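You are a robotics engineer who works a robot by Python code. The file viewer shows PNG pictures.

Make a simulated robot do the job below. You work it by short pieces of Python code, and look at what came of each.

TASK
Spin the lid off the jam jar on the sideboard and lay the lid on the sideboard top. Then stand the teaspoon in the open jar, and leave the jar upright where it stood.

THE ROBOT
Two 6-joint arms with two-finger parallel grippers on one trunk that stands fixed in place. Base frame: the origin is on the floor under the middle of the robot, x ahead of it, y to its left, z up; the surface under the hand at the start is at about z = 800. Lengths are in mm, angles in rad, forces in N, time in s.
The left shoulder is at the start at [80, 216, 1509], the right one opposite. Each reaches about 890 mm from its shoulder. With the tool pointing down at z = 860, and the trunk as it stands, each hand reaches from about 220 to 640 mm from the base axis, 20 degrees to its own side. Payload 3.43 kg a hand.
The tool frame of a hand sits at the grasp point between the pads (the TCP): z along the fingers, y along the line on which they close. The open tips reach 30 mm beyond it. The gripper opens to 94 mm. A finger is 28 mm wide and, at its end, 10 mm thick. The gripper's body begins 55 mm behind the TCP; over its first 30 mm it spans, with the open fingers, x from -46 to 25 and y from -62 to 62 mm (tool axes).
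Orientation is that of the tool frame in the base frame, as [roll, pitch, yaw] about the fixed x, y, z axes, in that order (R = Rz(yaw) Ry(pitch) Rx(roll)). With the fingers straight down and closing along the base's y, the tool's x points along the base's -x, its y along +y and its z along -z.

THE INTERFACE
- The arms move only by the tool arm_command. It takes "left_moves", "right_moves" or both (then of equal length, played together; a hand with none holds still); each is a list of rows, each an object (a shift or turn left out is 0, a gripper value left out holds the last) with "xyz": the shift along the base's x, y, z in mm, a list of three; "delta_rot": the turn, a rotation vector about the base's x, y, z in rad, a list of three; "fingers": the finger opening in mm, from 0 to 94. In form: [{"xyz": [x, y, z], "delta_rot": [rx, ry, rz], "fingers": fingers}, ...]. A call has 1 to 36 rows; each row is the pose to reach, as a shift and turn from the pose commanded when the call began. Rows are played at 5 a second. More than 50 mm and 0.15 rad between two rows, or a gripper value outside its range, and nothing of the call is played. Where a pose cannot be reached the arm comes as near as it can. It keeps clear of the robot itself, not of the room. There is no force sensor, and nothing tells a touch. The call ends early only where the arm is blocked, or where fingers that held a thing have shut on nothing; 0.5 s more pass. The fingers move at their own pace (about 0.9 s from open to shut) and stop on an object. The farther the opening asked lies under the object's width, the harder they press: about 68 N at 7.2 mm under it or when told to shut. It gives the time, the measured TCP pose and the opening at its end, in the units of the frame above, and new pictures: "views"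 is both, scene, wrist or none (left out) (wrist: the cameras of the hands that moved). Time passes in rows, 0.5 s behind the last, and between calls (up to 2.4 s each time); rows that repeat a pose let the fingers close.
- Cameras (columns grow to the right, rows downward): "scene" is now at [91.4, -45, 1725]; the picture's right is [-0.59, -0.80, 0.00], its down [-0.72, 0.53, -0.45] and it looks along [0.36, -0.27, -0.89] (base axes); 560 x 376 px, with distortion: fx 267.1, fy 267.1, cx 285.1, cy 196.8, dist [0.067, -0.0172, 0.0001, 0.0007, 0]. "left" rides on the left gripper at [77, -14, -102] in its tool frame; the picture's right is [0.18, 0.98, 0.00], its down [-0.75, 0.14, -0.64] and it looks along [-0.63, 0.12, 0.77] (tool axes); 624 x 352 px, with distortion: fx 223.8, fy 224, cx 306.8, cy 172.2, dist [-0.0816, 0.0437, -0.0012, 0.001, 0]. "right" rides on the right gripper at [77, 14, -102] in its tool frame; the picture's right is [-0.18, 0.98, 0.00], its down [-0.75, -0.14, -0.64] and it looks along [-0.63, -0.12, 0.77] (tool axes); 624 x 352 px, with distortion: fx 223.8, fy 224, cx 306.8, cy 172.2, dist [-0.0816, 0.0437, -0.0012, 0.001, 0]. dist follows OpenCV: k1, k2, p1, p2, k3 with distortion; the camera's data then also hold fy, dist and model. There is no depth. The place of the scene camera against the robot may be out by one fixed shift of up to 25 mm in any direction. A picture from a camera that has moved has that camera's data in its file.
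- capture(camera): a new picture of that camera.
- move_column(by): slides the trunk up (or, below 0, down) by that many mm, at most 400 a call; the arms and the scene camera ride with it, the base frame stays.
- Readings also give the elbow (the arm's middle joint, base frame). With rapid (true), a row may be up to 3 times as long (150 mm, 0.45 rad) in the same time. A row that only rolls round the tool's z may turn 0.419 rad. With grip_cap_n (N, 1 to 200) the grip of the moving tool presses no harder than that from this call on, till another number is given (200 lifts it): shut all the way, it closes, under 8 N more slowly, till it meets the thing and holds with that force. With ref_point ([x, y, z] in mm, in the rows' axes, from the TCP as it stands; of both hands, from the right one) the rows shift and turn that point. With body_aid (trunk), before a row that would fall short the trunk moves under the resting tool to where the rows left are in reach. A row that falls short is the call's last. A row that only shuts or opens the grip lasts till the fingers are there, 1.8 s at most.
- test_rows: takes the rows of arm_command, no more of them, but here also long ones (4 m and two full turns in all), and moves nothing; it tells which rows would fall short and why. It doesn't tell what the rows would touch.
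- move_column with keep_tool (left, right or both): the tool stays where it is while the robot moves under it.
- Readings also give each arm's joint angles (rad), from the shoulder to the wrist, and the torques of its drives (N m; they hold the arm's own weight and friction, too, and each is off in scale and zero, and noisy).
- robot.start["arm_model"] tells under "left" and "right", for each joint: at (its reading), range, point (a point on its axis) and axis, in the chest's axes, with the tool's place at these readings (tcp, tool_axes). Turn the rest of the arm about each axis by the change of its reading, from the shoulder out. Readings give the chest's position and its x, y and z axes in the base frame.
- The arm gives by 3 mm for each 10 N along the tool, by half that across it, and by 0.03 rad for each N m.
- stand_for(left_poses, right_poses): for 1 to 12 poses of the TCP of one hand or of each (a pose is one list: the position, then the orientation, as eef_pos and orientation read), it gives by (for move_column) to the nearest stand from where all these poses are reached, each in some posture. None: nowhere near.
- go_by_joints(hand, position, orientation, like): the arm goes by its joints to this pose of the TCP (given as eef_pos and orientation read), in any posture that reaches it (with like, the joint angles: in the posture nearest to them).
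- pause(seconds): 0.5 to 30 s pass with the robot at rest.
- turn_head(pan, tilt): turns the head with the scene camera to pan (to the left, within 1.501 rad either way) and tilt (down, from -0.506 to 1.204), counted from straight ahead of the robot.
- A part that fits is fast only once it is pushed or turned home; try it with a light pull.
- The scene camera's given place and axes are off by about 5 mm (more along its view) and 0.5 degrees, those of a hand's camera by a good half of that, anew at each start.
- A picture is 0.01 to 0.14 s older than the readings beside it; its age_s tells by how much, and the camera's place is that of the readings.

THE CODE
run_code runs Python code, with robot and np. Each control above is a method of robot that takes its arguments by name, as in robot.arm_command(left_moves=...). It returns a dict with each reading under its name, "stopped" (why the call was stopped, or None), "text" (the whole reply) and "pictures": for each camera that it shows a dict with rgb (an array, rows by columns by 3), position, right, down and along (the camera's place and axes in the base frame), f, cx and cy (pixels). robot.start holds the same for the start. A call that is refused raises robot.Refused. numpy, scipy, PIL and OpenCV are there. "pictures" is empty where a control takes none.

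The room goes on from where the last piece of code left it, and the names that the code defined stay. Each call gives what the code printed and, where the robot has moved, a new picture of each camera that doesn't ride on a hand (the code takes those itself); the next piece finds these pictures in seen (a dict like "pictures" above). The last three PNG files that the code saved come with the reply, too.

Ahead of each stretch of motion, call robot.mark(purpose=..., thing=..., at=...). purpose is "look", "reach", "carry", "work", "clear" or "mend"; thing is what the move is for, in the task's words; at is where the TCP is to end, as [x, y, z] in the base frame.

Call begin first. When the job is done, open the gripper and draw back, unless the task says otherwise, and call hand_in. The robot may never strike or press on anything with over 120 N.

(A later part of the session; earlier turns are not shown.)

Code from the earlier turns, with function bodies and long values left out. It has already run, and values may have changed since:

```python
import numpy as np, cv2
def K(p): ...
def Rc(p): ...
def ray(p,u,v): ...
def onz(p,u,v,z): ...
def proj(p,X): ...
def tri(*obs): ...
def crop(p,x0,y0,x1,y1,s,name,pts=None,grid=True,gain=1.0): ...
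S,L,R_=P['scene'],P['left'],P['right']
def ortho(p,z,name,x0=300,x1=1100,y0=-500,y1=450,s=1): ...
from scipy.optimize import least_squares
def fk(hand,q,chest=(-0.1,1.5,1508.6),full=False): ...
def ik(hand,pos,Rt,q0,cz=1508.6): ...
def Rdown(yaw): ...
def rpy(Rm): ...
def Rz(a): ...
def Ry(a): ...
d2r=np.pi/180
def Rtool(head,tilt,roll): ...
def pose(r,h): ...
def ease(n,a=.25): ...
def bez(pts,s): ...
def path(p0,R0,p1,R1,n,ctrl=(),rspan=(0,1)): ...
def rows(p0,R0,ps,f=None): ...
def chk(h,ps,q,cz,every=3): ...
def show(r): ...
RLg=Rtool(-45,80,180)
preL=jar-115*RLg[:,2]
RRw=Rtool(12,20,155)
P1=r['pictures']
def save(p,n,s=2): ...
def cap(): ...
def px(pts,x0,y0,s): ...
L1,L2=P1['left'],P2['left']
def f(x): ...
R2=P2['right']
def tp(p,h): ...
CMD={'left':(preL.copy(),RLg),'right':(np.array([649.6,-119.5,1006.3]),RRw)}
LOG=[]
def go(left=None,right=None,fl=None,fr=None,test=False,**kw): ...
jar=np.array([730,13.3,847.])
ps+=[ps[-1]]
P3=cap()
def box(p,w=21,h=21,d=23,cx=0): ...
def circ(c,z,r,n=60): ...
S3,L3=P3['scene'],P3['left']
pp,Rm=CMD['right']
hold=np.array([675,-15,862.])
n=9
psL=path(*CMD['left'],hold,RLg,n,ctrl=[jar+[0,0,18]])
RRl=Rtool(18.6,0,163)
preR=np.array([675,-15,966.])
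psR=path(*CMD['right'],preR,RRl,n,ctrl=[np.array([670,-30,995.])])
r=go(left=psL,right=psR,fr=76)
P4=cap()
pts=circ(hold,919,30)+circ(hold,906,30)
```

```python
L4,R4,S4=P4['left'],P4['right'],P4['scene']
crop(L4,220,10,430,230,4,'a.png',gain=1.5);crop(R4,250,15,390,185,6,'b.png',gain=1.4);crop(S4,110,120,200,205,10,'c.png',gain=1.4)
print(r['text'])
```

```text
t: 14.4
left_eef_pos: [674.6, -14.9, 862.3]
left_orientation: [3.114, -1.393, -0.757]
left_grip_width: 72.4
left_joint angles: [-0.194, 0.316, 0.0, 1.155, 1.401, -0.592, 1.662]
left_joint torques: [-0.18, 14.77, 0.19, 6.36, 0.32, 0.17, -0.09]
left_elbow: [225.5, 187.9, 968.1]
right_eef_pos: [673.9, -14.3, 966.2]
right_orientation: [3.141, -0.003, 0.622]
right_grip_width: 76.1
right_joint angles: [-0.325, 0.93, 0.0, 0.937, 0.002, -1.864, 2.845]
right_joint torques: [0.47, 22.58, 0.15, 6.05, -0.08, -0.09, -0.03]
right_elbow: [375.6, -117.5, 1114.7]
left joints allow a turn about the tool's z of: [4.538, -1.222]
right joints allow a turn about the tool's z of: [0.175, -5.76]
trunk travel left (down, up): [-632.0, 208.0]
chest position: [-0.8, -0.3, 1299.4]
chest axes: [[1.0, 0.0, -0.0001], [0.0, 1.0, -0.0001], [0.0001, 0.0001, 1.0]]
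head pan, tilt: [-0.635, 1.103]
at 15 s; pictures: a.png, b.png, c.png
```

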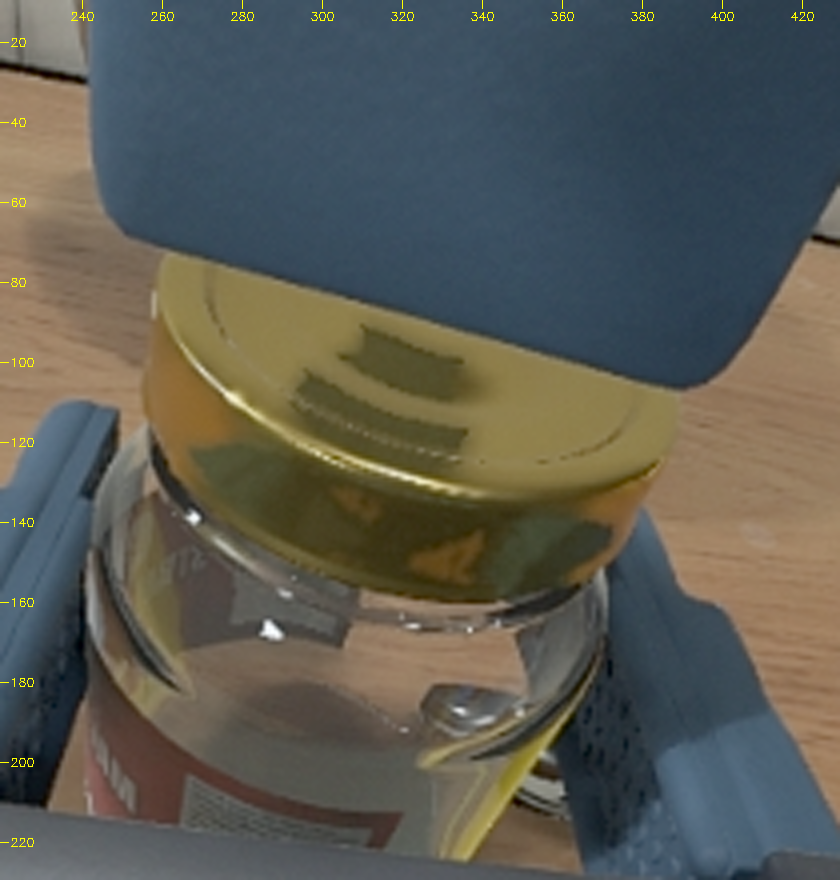

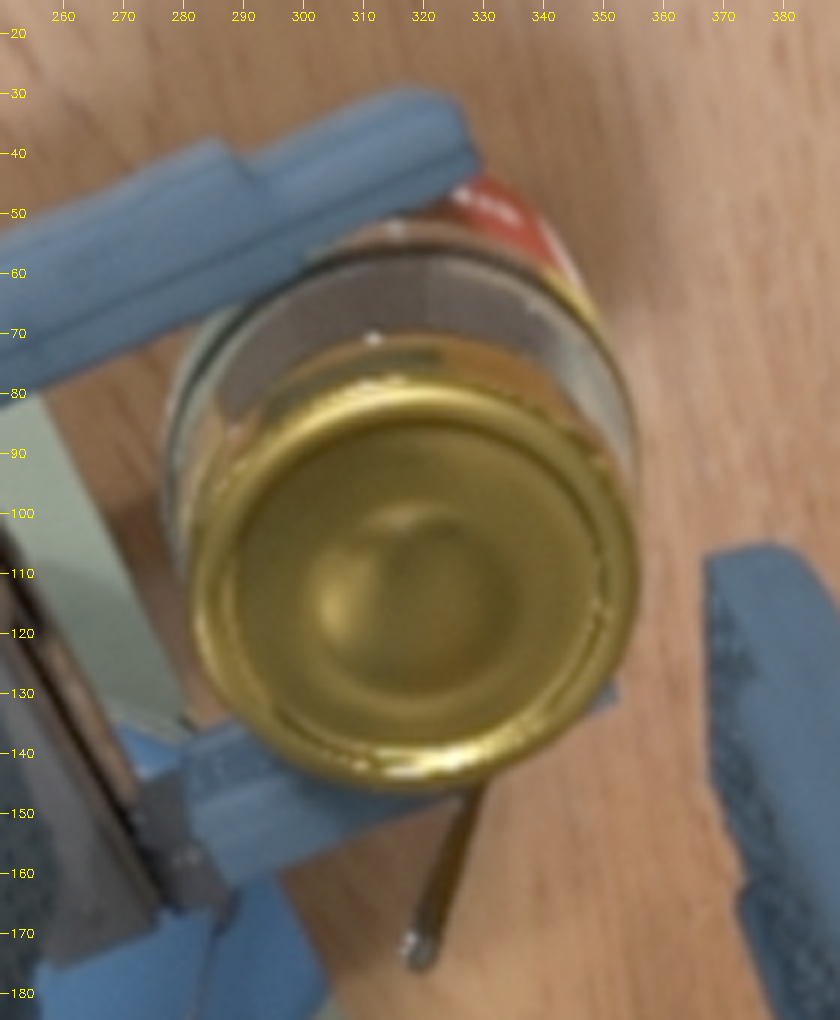

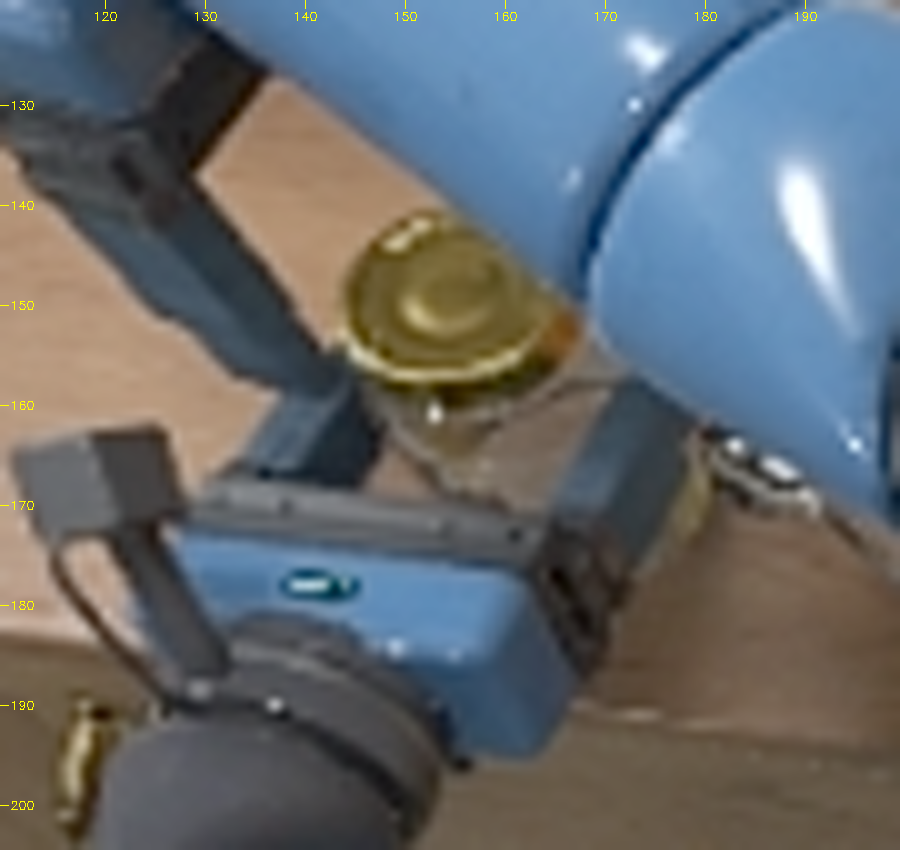

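```python
def onpl(p,u,v,c,n):
    o,d=ray(p,u,v);return o+d*((c-o)@n)/(d@n)
def fitlid(top,bot,sil,x0,tilt=True,rl=None,hl=None,lsil=()):
    def f(x):
        c=x[:3];n=np.array([x[3],x[4],1]);n/=np.linalg.norm(n);o=[]
        for p,ps in top:o+=[np.linalg.norm(onpl(p,*q,c,n)-c)-x[5] for q in ps]
        cb=c-n*x[6]
        for p,ps in bot:o+=[np.linalg.norm(onpl(p,*q,cb,n)-cb)-x[5] for q in ps]
        for ss,rr in((sil,x[7]),(lsil,x[5])):
          for p,ps in ss:
            for q in ps:
                oo,d=ray(p,*q);m=np.cross(d,n);m/=np.linalg.norm(m);o.append(abs(m@(oo-c))-rr)
        if not tilt:o+=[1e3*x[3],1e3*x[4]]
        if rl:o.append(10*(x[5]-rl))
        if hl:o.append(10*(x[6]-hl))
        o.append(.01*(x[7]-37))
        return o
    s=least_squares(f,list(x0)+[0,0,30,13,37]);print(s.x.round(3).tolist(),'rms',np.sqrt(np.mean(s.fun**2)).round(2));return s.x
t3=[(L3,px([(127,190),(160,120),(250,90),(350,90),(480,112),(600,157),(700,230),(748,305),(700,378),(560,403),(420,382),(280,328),(170,255)],220,10,4))]
b3=[(L3,px([(135,372),(200,440),(300,495),(400,524),(500,533),(600,520),(655,500)],220,10,4))]
s3=[(L3,px([(73,600),(82,720),(90,810),(620,675),(560,765),(500,855)],220,10,4))]
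t4l=[(L4,px([(160,275),(180,350),(235,403),(340,465),(470,497),(560,500),(645,472),(680,410)],220,10,4))]
b4l=[(L4,px([(150,425),(200,495),(290,560),(380,591),(470,602),(550,590)],220,10,4))]
s4l=[(L4,px([(86,640),(88,740),(92,810),(570,710),(520,790),(475,855)],220,10,4))]
t4r=[(R4,px([(192,600),(215,490),(290,410),(400,378),(500,388),(590,450),(638,560),(610,680),(520,765),(410,792),(290,765),(215,690)],250,15,6))]
b4r=[(R4,px([(290,375),(350,345),(430,334),(510,350),(570,400)],250,15,6))]
print('grasp');fitlid(t3,b3,s3,[730,13,904]);fitlid(t3,b3,s3,[730,13,904],rl=30);fitlid(t3,b3,s3,[730,13,904],False,rl=30)
print('now L');fitlid(t4l,b4l,s4l,[680,-20,905],rl=30);fitlid(t4l,b4l,s4l,[680,-20,905],False,rl=30)
print('now R');fitlid(t4r,b4r,[],[680,-20,905],False,rl=30)
print('both');fitlid(t4l+t4r,b4l+b4r,s4l,[680,-20,905]);x4=fitlid(t4l+t4r,b4l+b4r,s4l,[680,-20,905],False)
print('spoon end',onz(R4,319.5,176,802),onz(R2,252.3,174.5,802))
```

```text
grasp
[680.581, 80.955, 938.623, 0.002, 0.002, 1.676, 0.774, 2.059] rms 0.07
[729.236, 14.326, 905.23, 0.002, 0.002, 29.999, 13.843, 36.821] rms 0.29
[729.132, 14.307, 905.251, 0.0, 0.0, 29.999, 13.823, 36.767] rms 0.29
now L
[679.033, -20.55, 907.053, -0.009, -0.03, 30.0, 13.594, 36.847] rms 0.21
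[679.668, -20.058, 907.597, -0.0, -0.0, 29.996, 13.865, 37.58] rms 0.73
now R
[678.031, -24.293, 901.296, -0.0, 0.0, 30.0, 18.095, 37.0] rms 0.24
both
[679.881, -22.563, 906.088, -0.036, -0.004, 29.677, 14.762, 38.676] rms 0.59
[680.281, -22.094, 905.88, -0.001, -0.0, 29.528, 14.711, 38.381] rms 0.95
spoon end [547.39895508 -97.11251084 802.        ] [546.36950107 -95.94259774 802.        ]
at 15 s; pictures: none, as the robot has not moved
```

```python
print(tp(R4,'right')[0],tp(L4,'left')[0])
lidg=np.array([680,-21,923.])
psR=path(*CMD['right'],lidg,RRl,6,ctrl=[np.array([680,-21,955.])])
robot.mark(purpose='reach',thing='lid of the jam jar',at=lidg.tolist())
r=go(left=[CMD['left']]*6,right=psR,fl=0,fr=76)
P5=cap()
save(P5['left'],'a.png');save(P5['right'],'b.png')
```

```text
[674.09559816 -15.76635068 965.86777397] [675.17376128 -15.77778749 861.9217125 ]
stopped None t 16.3 chest [-0.8, -0.5, 1299.4]
left [674.6, -14.9, 862.3] [3.111, -1.396, -0.755] 72.4 
   q [-0.194, 0.316, 0.0, 1.154, 1.403, -0.592, 1.66] tau [0.05, 15.67, 0.05, 6.42, 0.37, 0.32, -0.21]
right [679.5, -19.8, 922.1] [3.141, -0.003, 0.622] 76.1 
   q [-0.312, 0.92, 0.0, 0.819, 0.002, -1.737, 2.833] tau [0.33, 22.4, 0.18, 6.36, -0.06, -0.2, 0.01]
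at 16 s; pictures: scene, a.png, b.png
```

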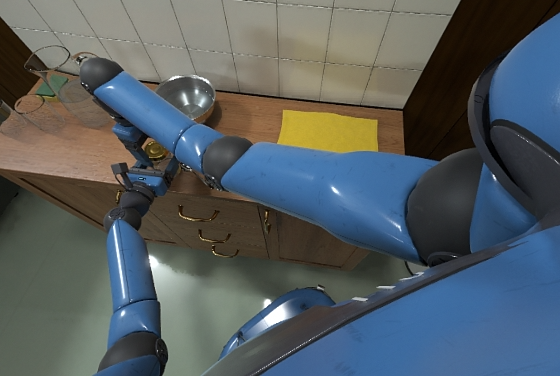

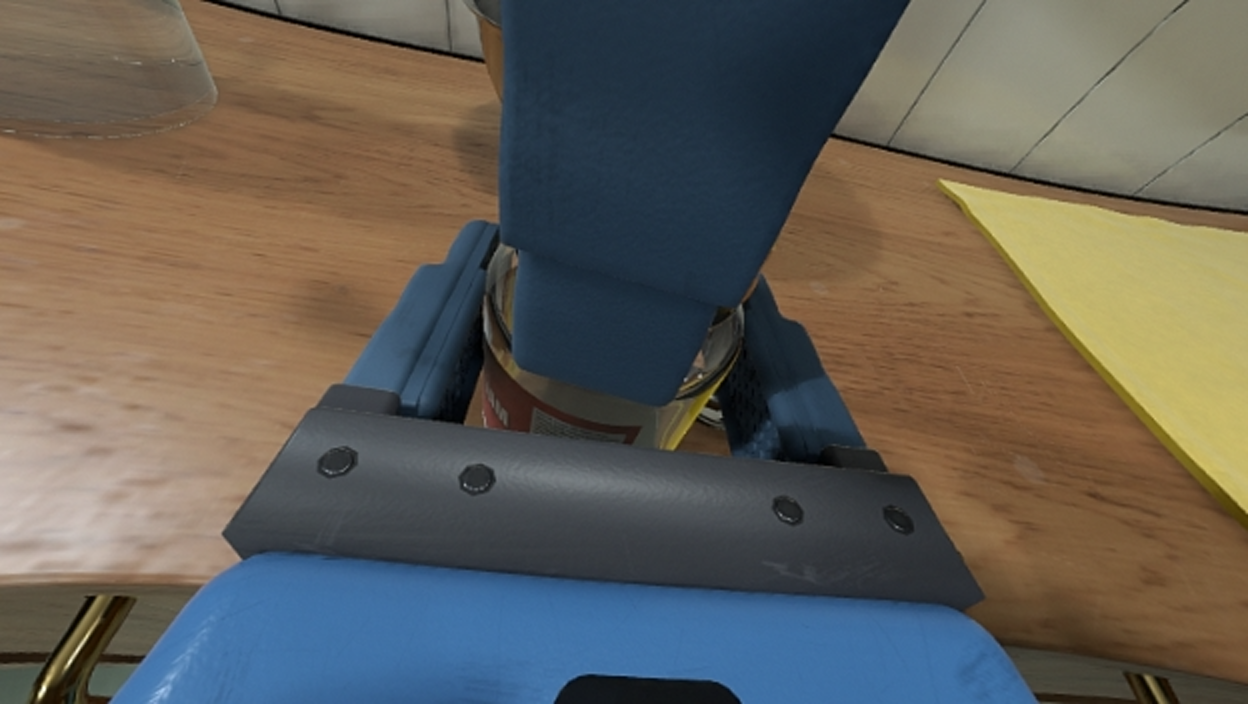

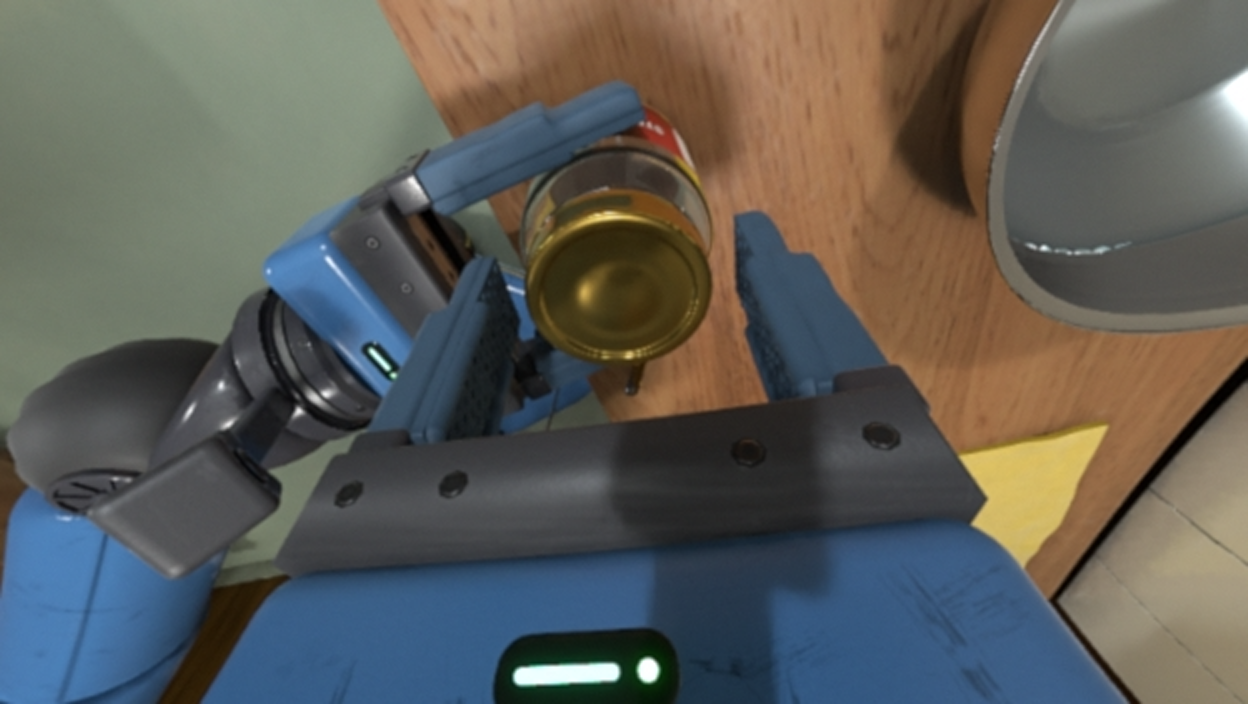

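```python
R5=P5['right'];pp,Rm=tp(R5,'right');print(pp)
pts=circ(pp,905.5,30)+circ(pp,891.5,30)+[pp+Rm@np.array([x,y,30]) for y in(-38,38) for x in (-14,-7,0,7,14)]
crop(R5,220,40,400,200,6,'a.png',pts=proj(R5,pts),gain=1.4)
```

```text
[678.46703368 -20.60398115 921.21543948]
at 16 s; pictures: a.png
```

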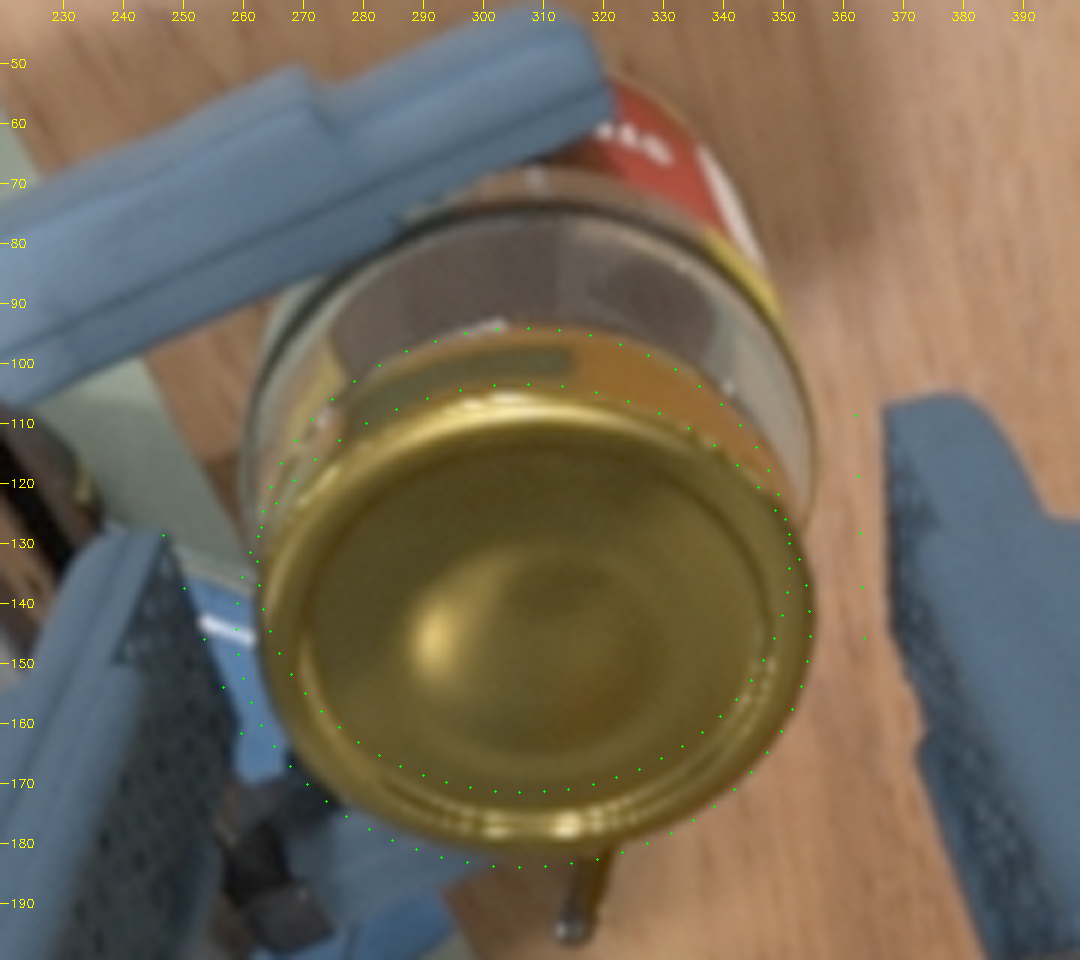

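```python
p0,R0=CMD['right']
angs=[0,0,0,0,.05,.13,.25,.39,.53,.67,.81,.95]
ps=[(p0+[0,0,a/6.283*4],Rz(a)@R0) for a in angs]
go(right=ps,fr=0,test=True)
robot.mark(purpose='work',thing='lid of the jam jar',at=ps[-1][0].tolist())
r=go(left=[CMD['left']]*len(ps),right=ps,fl=0,fr=0)
P6=cap()
save(P6['left'],'a.png');save(P6['right'],'b.png')
```

```text
every row is in reach
stopped None t 19.6 chest [-0.5, -0.6, 1299.3]
left [675.8, -14.0, 862.7] [3.064, -1.386, -0.703] 72.2 
   q [-0.194, 0.318, 0.0, 1.159, 1.379, -0.588, 1.693] tau [-0.64, 13.95, 0.66, 5.87, -0.06, -0.21, -0.52]
right [680.2, -20.7, 923.1] [3.126, 0.001, 1.568] 59.2 
   q [-0.316, 0.909, 0.0, 0.841, -0.007, -1.737, 1.888] tau [0.73, 23.38, 0.14, 6.76, 0.07, -0.17, 0.02]
at 20 s; pictures: scene, a.png, b.png
```

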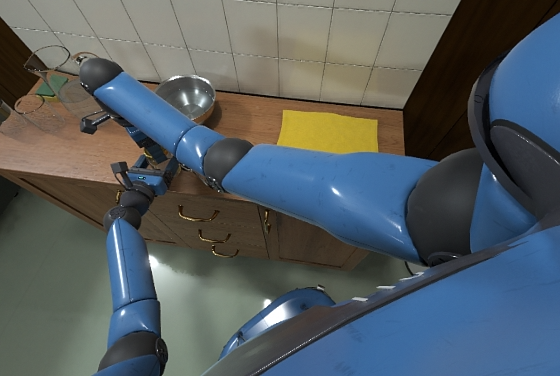

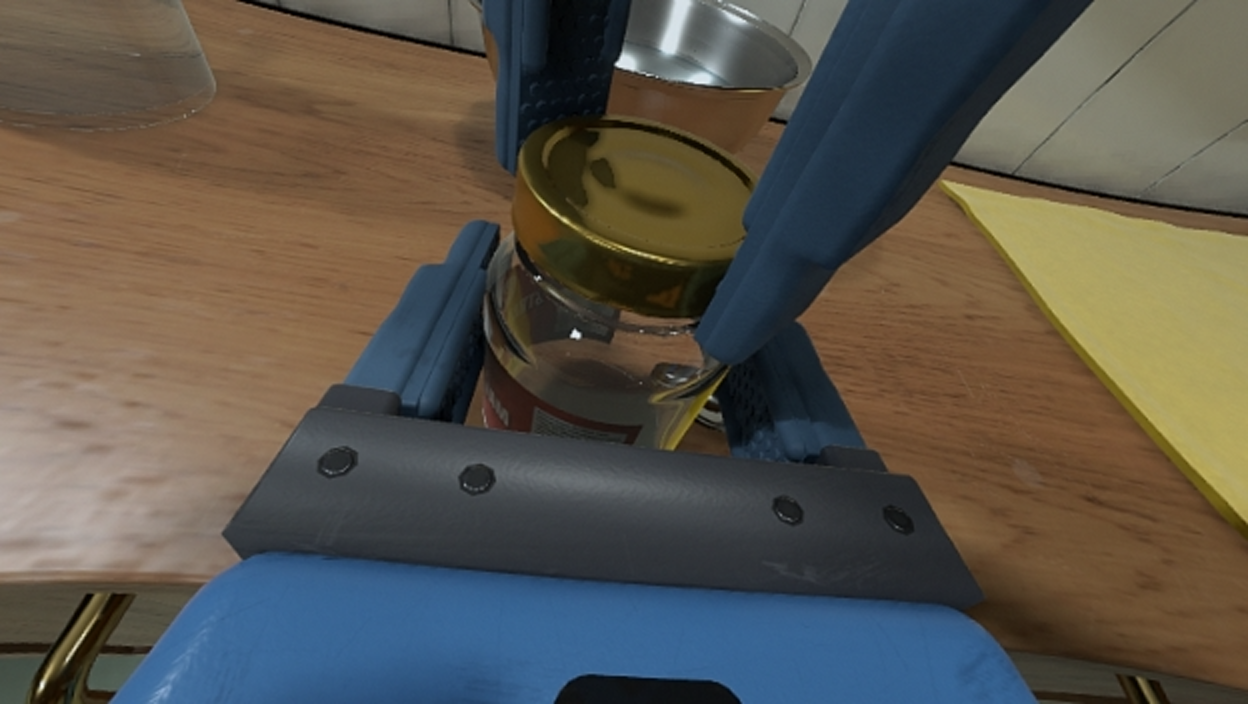

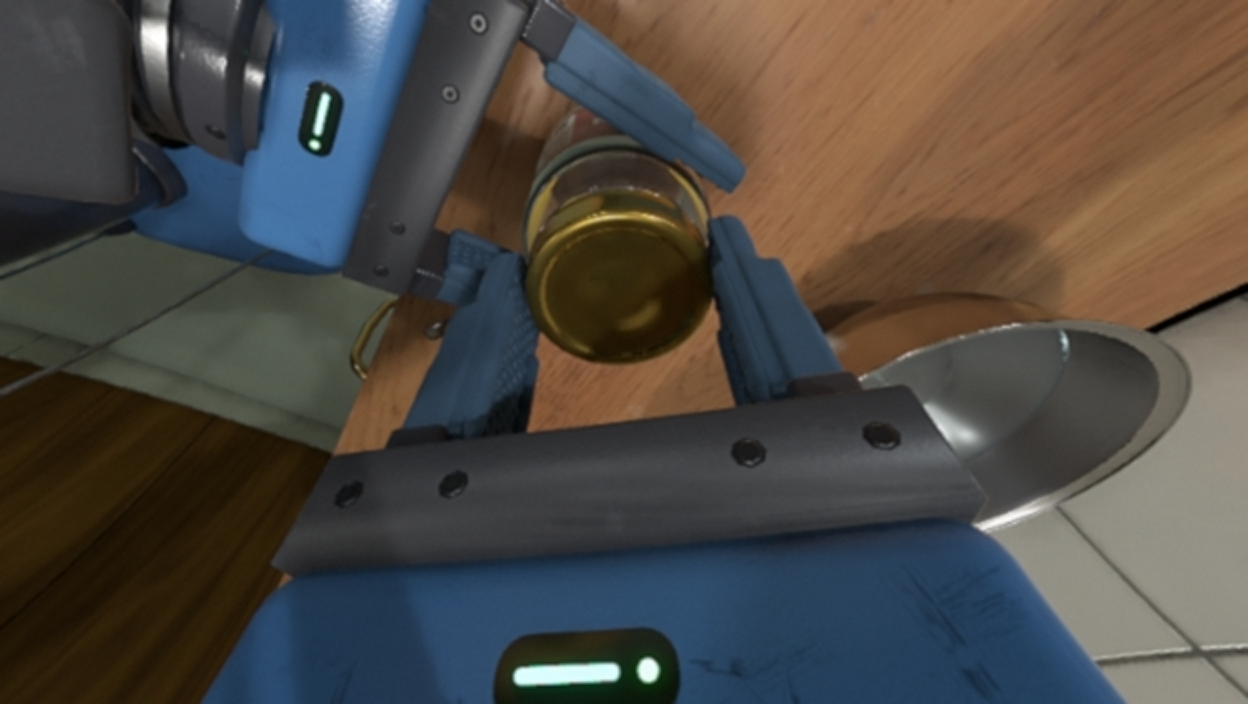

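```python
p0,R0=CMD['right']
def spin(n):
    return [(p0+np.array([-.5,-.3,3.2])*s,Rz(4.72*s)@R0) for s in np.arange(1,n+1)/n]
ps=spin(17);go(right=ps,fr=0,test=True)
robot.mark(purpose='work',thing='lid of the jam jar',at=ps[-1][0].tolist())
try: r=go(right=ps,fr=0)
except robot.Refused as e:
    print('refused',e);ps=spin(33);r=go(right=ps,fr=0)
P7=cap()
save(P7['left'],'a.png');save(P7['right'],'b.png');crop(P7['left'],220,10,430,230,4,'c.png',gain=1.5)
```

```text
right hand would fall short: row 12, 13, 14, 15, 16, 17 (row 12: joint 6 at its end (1 is at the shoulder); short by 2.0 mm and 1.833 rad; another posture of the arm reaches the last pose; with body_aid the robot looks for a place from which the rows are in reach)
stopped None t 24.1 chest [-0.7, -0.5, 1299.3]
left [673.3, -15.3, 863.0] [3.115, -1.394, -0.759] 72.1 
   q [-0.194, 0.314, 0.0, 1.157, 1.405, -0.59, 1.658] tau [-0.47, 14.75, 0.41, 5.81, 0.29, 0.16, -0.25]
right [679.8, -21.6, 926.6] [3.137, -0.001, 0.012] 59.1 
   q [-0.314, 0.922, 0.0, 0.831, -0.005, -1.752, -2.84] tau [0.17, 22.94, 0.29, 5.87, -0.05, -0.11, 0.07]
at 24 s; pictures: scene, a.png, b.png, c.png
```

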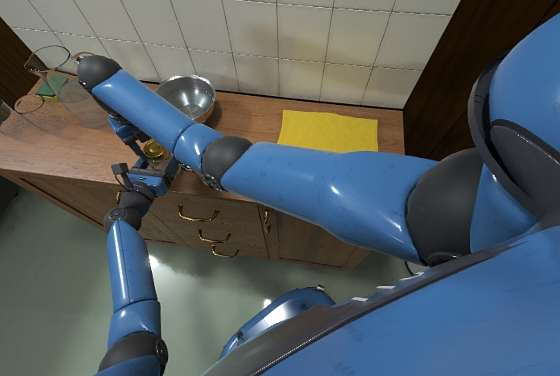

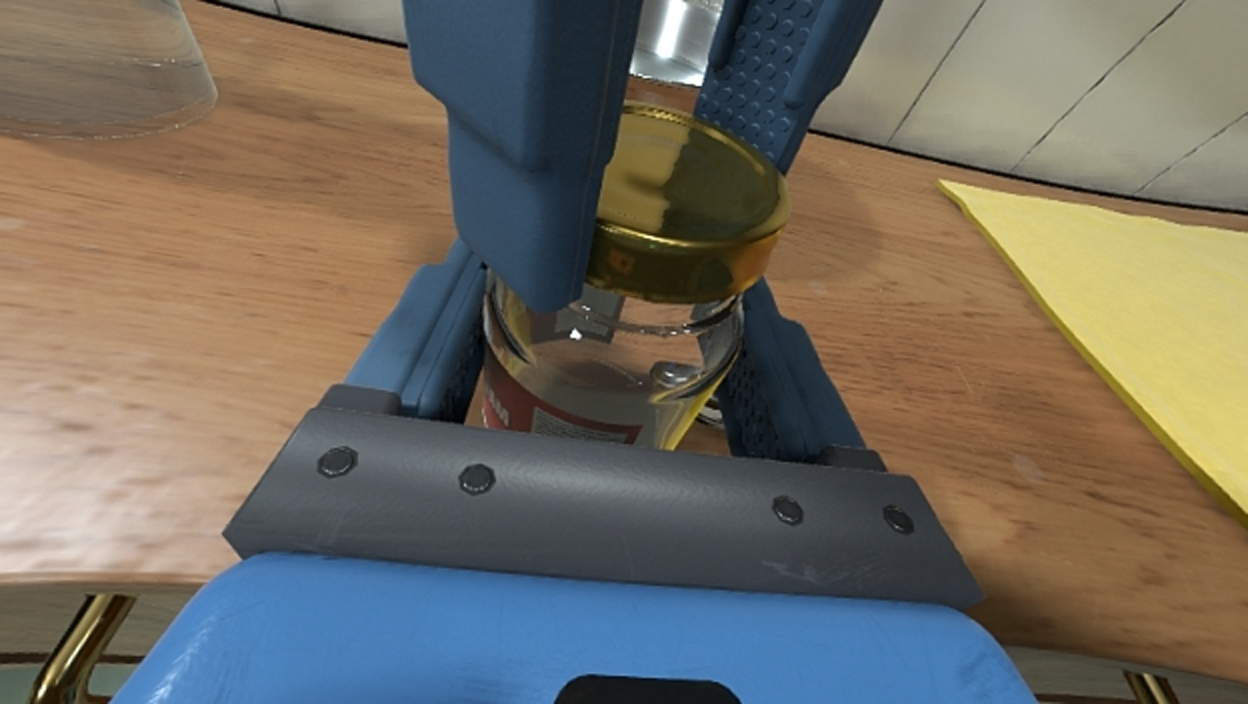

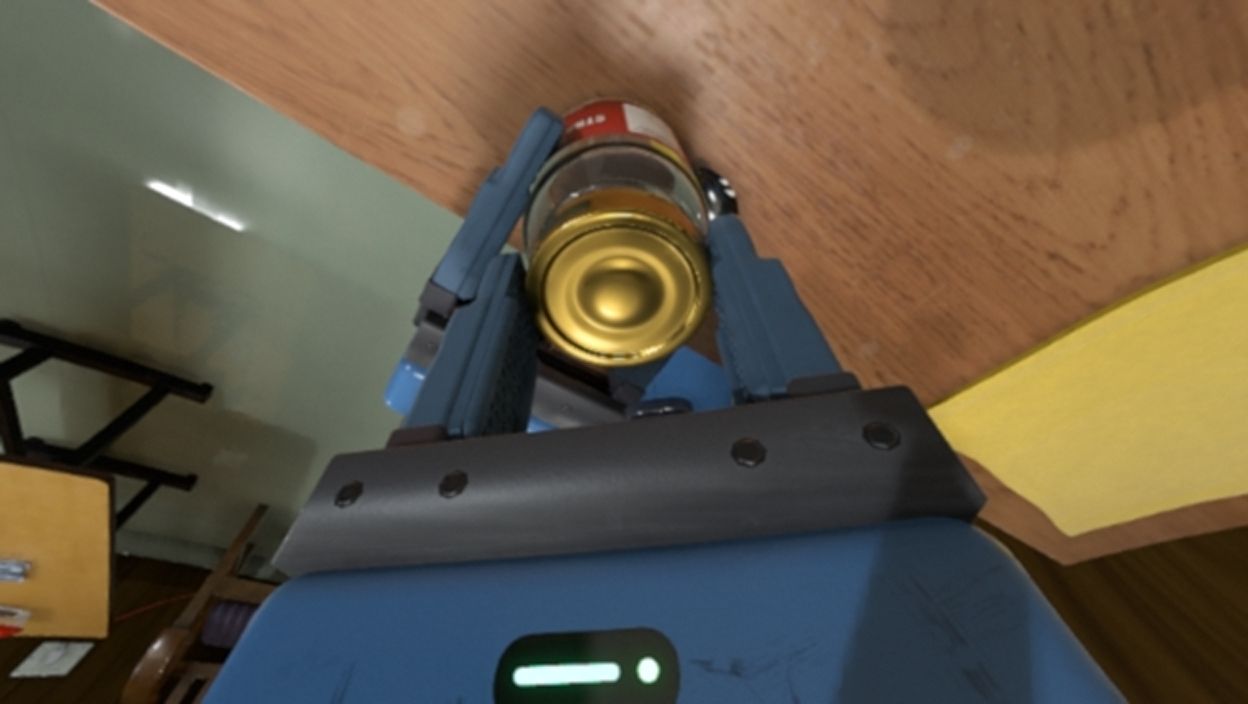

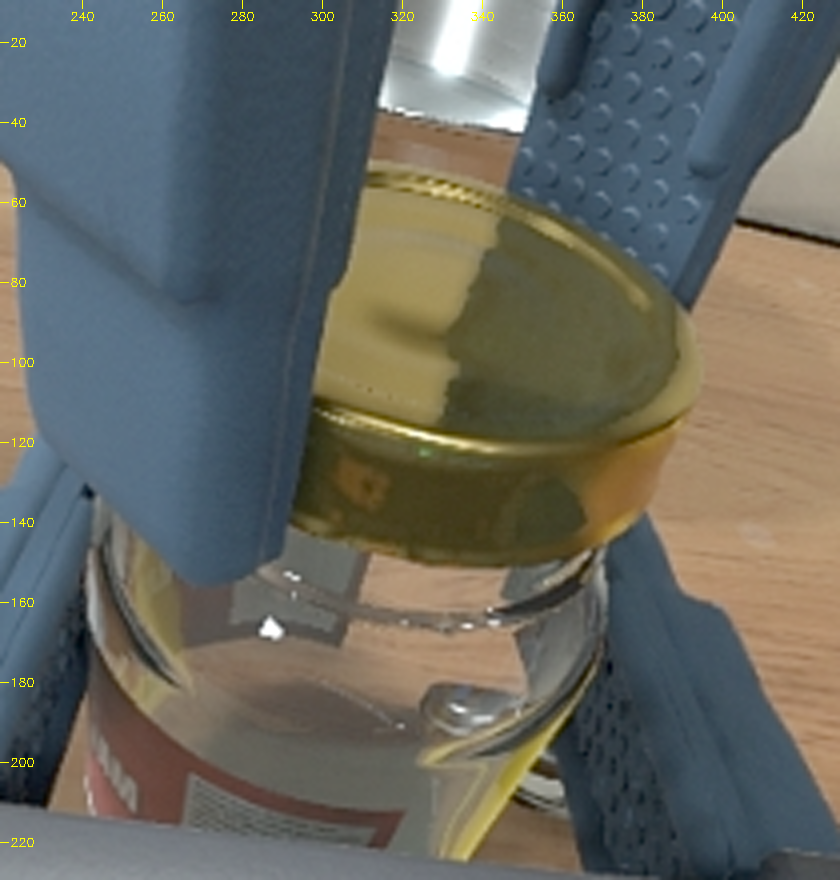

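```python
p0,R0=CMD['right']
ps=[(p0+[0,0,z],R0) for z in(2.5,5)]
robot.mark(purpose='work',thing='lid of the jam jar',at=ps[-1][0].tolist())
r=go(right=ps,fr=0)
P8=cap()
crop(P8['left'],220,10,430,230,4,'c.png',gain=1.5);crop(P8['right'],220,40,400,200,5,'b.png',gain=1.4)
```

```text
stopped None t 24.8 chest [-0.8, -0.5, 1299.3]
left [673.3, -15.3, 863.0] [3.113, -1.395, -0.757] 72.1 
   q [-0.194, 0.314, 0.0, 1.157, 1.405, -0.59, 1.658] tau [-0.1, 14.75, 0.12, 5.69, 0.24, 0.28, -0.13]
right [679.8, -20.9, 931.2] [3.138, -0.001, 0.007] 59.1 
   q [-0.314, 0.925, 0.0, 0.841, -0.003, -1.765, -2.836] tau [0.17, 22.62, 0.13, 5.76, -0.09, -0.2, 0.02]
at 25 s; pictures: scene, c.png, b.png
```

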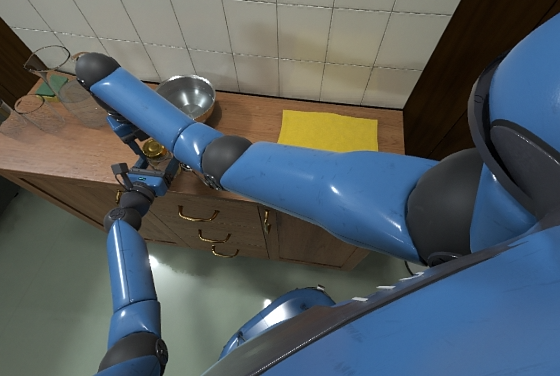

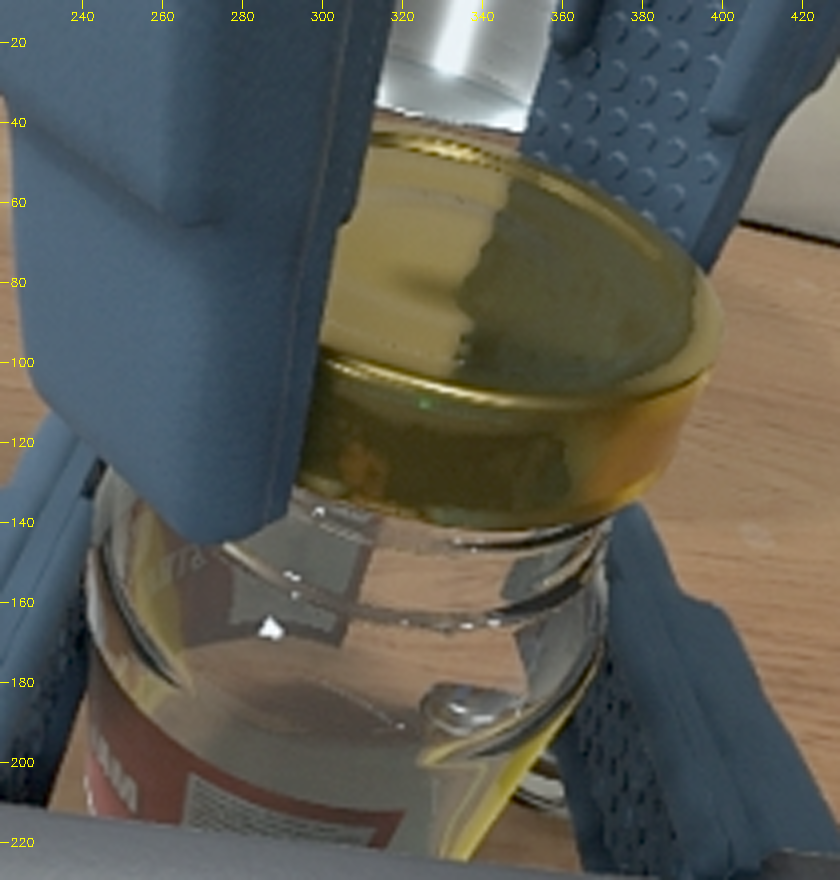

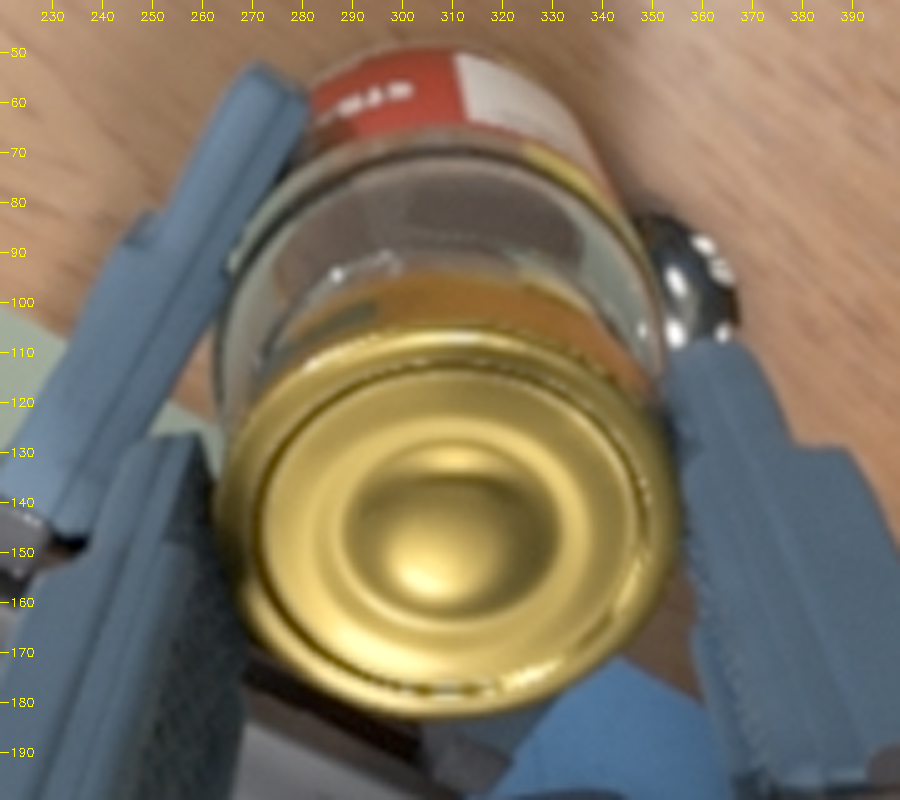

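```python
def oncyl(p,u,v,c,rr):
    o,d=ray(p,u,v);a=d[:2]@d[:2];b=(o[:2]-c)@d[:2];cc=(o[:2]-c)@(o[:2]-c)-rr*rr;t=(-b-np.sqrt(b*b-a*cc))/a;X=o+t*d
    return np.degrees(np.arctan2(*(X[:2]-c)[::-1])).round(1),X[2].round(1)
print('label',oncyl(L2,305,97.7,np.array([729.3,14]),36.8),oncyl(L3,*px([(363,787)],220,10,4)[0],np.array([729.2,14.3]),36.8),oncyl(P8['left'],*px([(406,813)],220,10,4)[0],np.array([679,-19.5]),36.8))
def patch(p,c,z,w=30,s=1):
    g=np.arange(-w,w,1/s);X,Y=np.meshgrid(c[0]+g,c[1]+g,indexing='ij')
    uv=proj(p,np.stack([X.ravel(),Y.ravel(),np.full(X.size,z)],1)).reshape(X.shape+(2,)).astype(np.float32)
    im=np.log(cv2.remap(p['rgb'].mean(2).astype(np.float32),uv[...,0],uv[...,1],cv2.INTER_CUBIC).clip(1,255))
    return cv2.GaussianBlur(im,(0,0),1.2*s)-cv2.GaussianBlur(im,(0,0),6*s)
def match(pa,pb,c,z=800,w=25):
    A=patch(pa,c,z,w,2);B=patch(pb,c,z,w+10,2);m=cv2.matchTemplate(B,A,cv2.TM_CCOEFF_NORMED);i,j=np.unravel_index(m.argmax(),m.shape)
    sh=np.array([i,j])/2-10
    X,e=tri((pa,*proj(pa,[*c,z])[0]),(pb,*proj(pb,[*(np.array(c)+sh),z])[0]));return round(float(m.max()),2),sh,X.round(1),e
for c in[(620,-200),(560,-200),(660,-170),(600,-260)]:
    print(c,'R0-R7',match(R_,P7['right'],c),'\n   R2-R7',match(R2,P7['right'],c),'\n   R0-R2',match(R_,R2,c),'\n   L4-R7',match(L4,P7['right'],c))
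for c in[(800,110),(830,60)]:
    print(c,'L0-L2',match(L,L2,c),'\n   L0-L3',match(L,L3,c),'\n   L2-L3',match(L2,L3,c),'\n   L3-R7',match(L3,P7['right'],c))
```

```text
label (np.float64(137.6), np.float64(863.4)) (np.float64(137.0), np.float64(861.0)) (np.float64(150.1), np.float64(859.1))
(620, -200) R0-R7 (0.91, array([ 5., -1.]), array([ 622.8, -201.5,  797. ]), [1.6, 1.6]) 
   R2-R7 (0.64, array([ 0.5, -1. ]), array([ 620.4, -200.2,  800.5]), [0.5, 0.5]) 
   R0-R2 (0.84, array([ 4.5, -0.5]), array([ 623.4, -201.1,  795.1]), [1.0, 1.0]) 
   L4-R7 (0.92, array([4.5, 0.5]), array([ 620.9, -203.3,  796.6]), [1.5, 1.5])
(560, -200) R0-R7 (0.78, array([ 5., -1.]), array([ 562.1, -201.5,  797. ]), [1.6, 1.6]) 
   R2-R7 (0.68, array([1.5, 0. ]), array([ 559.6, -201. ,  798.1]), [0.5, 0.5]) 
   R0-R2 (0.46, array([ 4. , -0.5]), array([ 562.2, -201.1,  795.6]), [0.9, 0.9]) 
   L4-R7 (0.86, array([6., 1.]), array([ 560.2, -203.5,  796. ]), [2.0, 2.0])
(660, -170) R0-R7 (0.91, array([ 5.5, -0.5]), array([ 663.6, -171.1,  796.5]), [1.5, 1.5]) 
   R2-R7 (0.68, array([ 0.5, -0.5]), array([ 660.2, -170.3,  799.9]), [0.4, 0.4]) 
   R0-R2 (0.73, array([5., 0.]), array([ 664.4, -170.5,  794.4]), [0.9, 0.9]) 
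   L4-R7 (0.27, array([ 1., -4.]), array([ 660.3, -175.3,  797. ]), [0.7, 0.7])
(600, -260) R0-R7 (0.96, array([ 5., -1.]), array([ 602.7, -262.1,  797. ]), [1.6, 1.6]) 
   R2-R7 (0.95, array([1., 0.]), array([ 600. , -260.9,  798.8]), [0.4, 0.4]) 
   R0-R2 (0.96, array([ 4., -1.]), array([ 602.8, -262. ,  795.8]), [1.1, 1.1]) 
   L4-R7 (0.95, array([5., 2.]), array([ 600.9, -262.9,  796.9]), [1.9, 1.9])
(800, 110) L0-L2 (0.56, array([-1.5,  8. ]), array([803. , 113.2, 796.2]), [3.8, 3.8]) 
   L0-L3 (0.4, array([-6.5,  5. ]), array([791.4, 112.7, 807.5]), [3.3, 3.3]) 
   L2-L3 (0.43, array([10., -7.]), array([825.7, 104.6, 781.4]), [1.5, 1.5]) 
   L3-R7 (0.11, array([ 7., 10.]), array([803.5, 113.6, 801.8]), [5.1, 5.1])
(830, 60) L0-L2 (0.19, array([-10.,   3.]), array([839.7,  55.3, 786.1]), [0.8, 0.8]) 
   L0-L3 (0.26, array([ -2.5, -10. ]), array([844.8,  50.1, 781.8]), [4.5, 4.5]) 
   L2-L3 (0.68, array([-2. ,  0.5]), array([826.7,  61. , 801.8]), [0.5, 0.5]) 
   L3-R7 (0.0, array([-10., -10.]), array([823.9,  55.7, 800.1]), [6.3, 6.3])
at 25 s; pictures: none, as the robot has not moved
```

```python
p0,R0=CMD['right']
lidp=np.array([615,-200,829.])
n=24
ss=ease(n-2,.2)
psR=[(p0+[0,0,7],R0),(p0+[0,0,17],R0)]
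rot=np.r_[0,ease(n-4,.1),1]
for s,a in zip(ss,rot):
    psR.append((bez([p0+[0,0,17],p0+[0,-5,55],[650,-130,950],lidp+[0,0,75],lidp],s),Rz(-2.6*a)@R0))
jc=np.array([679.6,-20.3,862.]);jh=np.array([729.4,14,861.5])
pl,Rl=CMD['left']
psL=[(pl,Rl)]*8
for s in ease(12,.3):
    Q=Rz(-12*d2r*s);psL.append((bez([jc,jc+[3,3,16],jh+[0,0,16],jh],s)+Q@(pl-jc),Q@Rl))
psL+=[psL[-1]]*4
chk('right',psR,r['right_joint angles'],1299.4,2);chk('left',psL,r['left_joint angles'],1299.4)
go(left=psL,right=psR,fl=0,fr=0,test=True)
```

```text
right max step 17.3 0.142
  0 [680. -21. 939.] [-0.31  0.93  0.    0.86  0.   -1.79 -2.84] 0.0
  2 [679. -22. 951.] [-0.31  0.93  0.    0.89  0.   -1.82 -2.84] 0.0
  4 [679. -26. 958.] [-0.3   0.93  0.    0.92  0.   -1.84 -2.68] 0.0
  6 [675. -40. 963.] [-0.29  0.9   0.    0.99  0.   -1.89 -2.42] 0.0
  8 [668. -63. 961.] [-0.25  0.85  0.    1.08  0.   -1.93 -2.17] 0.0
  10 [659. -90. 953.] [-0.21  0.79  0.    1.17  0.   -1.96 -1.92] 0.0
  12 [ 648. -119.  940.] [-0.17  0.73  0.    1.24  0.   -1.97 -1.68] 0.0
  14 [ 638. -147.  922.] [-0.12  0.67  0.    1.29  0.   -1.97 -1.45] 0.0
  16 [ 628. -171.  901.] [-0.08  0.62  0.    1.32  0.   -1.94 -1.2 ] 0.0
  18 [ 620. -189.  876.] [-0.05  0.58  0.    1.31  0.   -1.89 -0.95] 0.0
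  20 [ 616. -198.  850.] [-0.03  0.55  0.    1.28  0.   -1.83 -0.68] 0.0
  22 [ 615. -200.  833.] [-0.03  0.54  0.    1.24  0.   -1.78 -0.52] 0.0
  23 [ 615. -200.  829.] [-0.03  0.54  0.    1.23  0.   -1.77 -0.52] 0.0
left max step 9.9 0.023
  0 [675. -15. 862.] [-0.19  0.32  0.    1.15  1.41 -0.59  1.65] 0.0
  3 [675. -15. 862.] [-0.19  0.32  0.    1.15  1.41 -0.59  1.65] 0.0
  6 [675. -15. 862.] [-0.19  0.32  0.    1.15  1.41 -0.59  1.65] 0.0
  9 [677. -14. 866.] [-0.18  0.33  0.    1.14  1.4  -0.62  1.65] 0.0
  12 [693.  -2. 873.] [-0.13  0.4   0.    1.06  1.43 -0.73  1.6 ] 0.0
  15 [717.  14. 871.] [-0.08  0.53  0.    0.84  1.51 -0.84  1.46] 0.0
  18 [726.  20. 863.] [-0.05  0.63  0.    0.63  1.58 -0.92  1.32] 0.0
  21 [726.  20. 862.] [-0.05  0.65  0.    0.61  1.59 -0.92  1.3 ] 0.0
  23 [726.  20. 862.] [-0.05  0.65  0.    0.61  1.59 -0.92  1.3 ] 0.0
every row is in reach
at 25 s; pictures: scene
```

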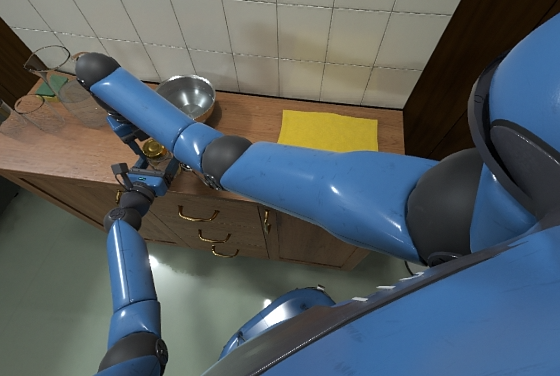

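```python
robot.mark(purpose='carry',thing='lid of the jam jar',at=lidp.tolist())
r=go(left=psL,right=psR,fl=0,fr=0)
P9=cap()
crop(P9['left'],0,0,624,352,2,'a.png');crop(P9['right'],0,0,624,352,2,'b.png');crop(P9['scene'],110,120,230,205,9,'c.png')
print(tp(P9['right'],'right')[0],tp(P9['left'],'left')[0])
```

```text
stopped None t 29.9 chest [0.2, -0.4, 1300.8]
left [724.5, 20.7, 863.4] [-3.141, -1.403, -0.992] 72.1 
   q [-0.049, 0.634, 0.0, 0.625, 1.592, -0.925, 1.307] tau [-0.36, 17.91, 0.12, 4.74, 0.27, -0.15, -0.17]
right [615.1, -200.3, 830.1] [3.138, 0.001, -2.589] 59.1 
   q [-0.026, 0.536, 0.0, 1.237, 0.003, -1.773, -0.525] tau [0.16, 16.53, 0.24, 5.74, -0.11, -0.08, -0.06]
[ 615.93645901 -200.67170041  830.27628538] [725.28258306  20.74017517 861.08762929]
at 30 s; pictures: scene, a.png, b.png, c.png
```

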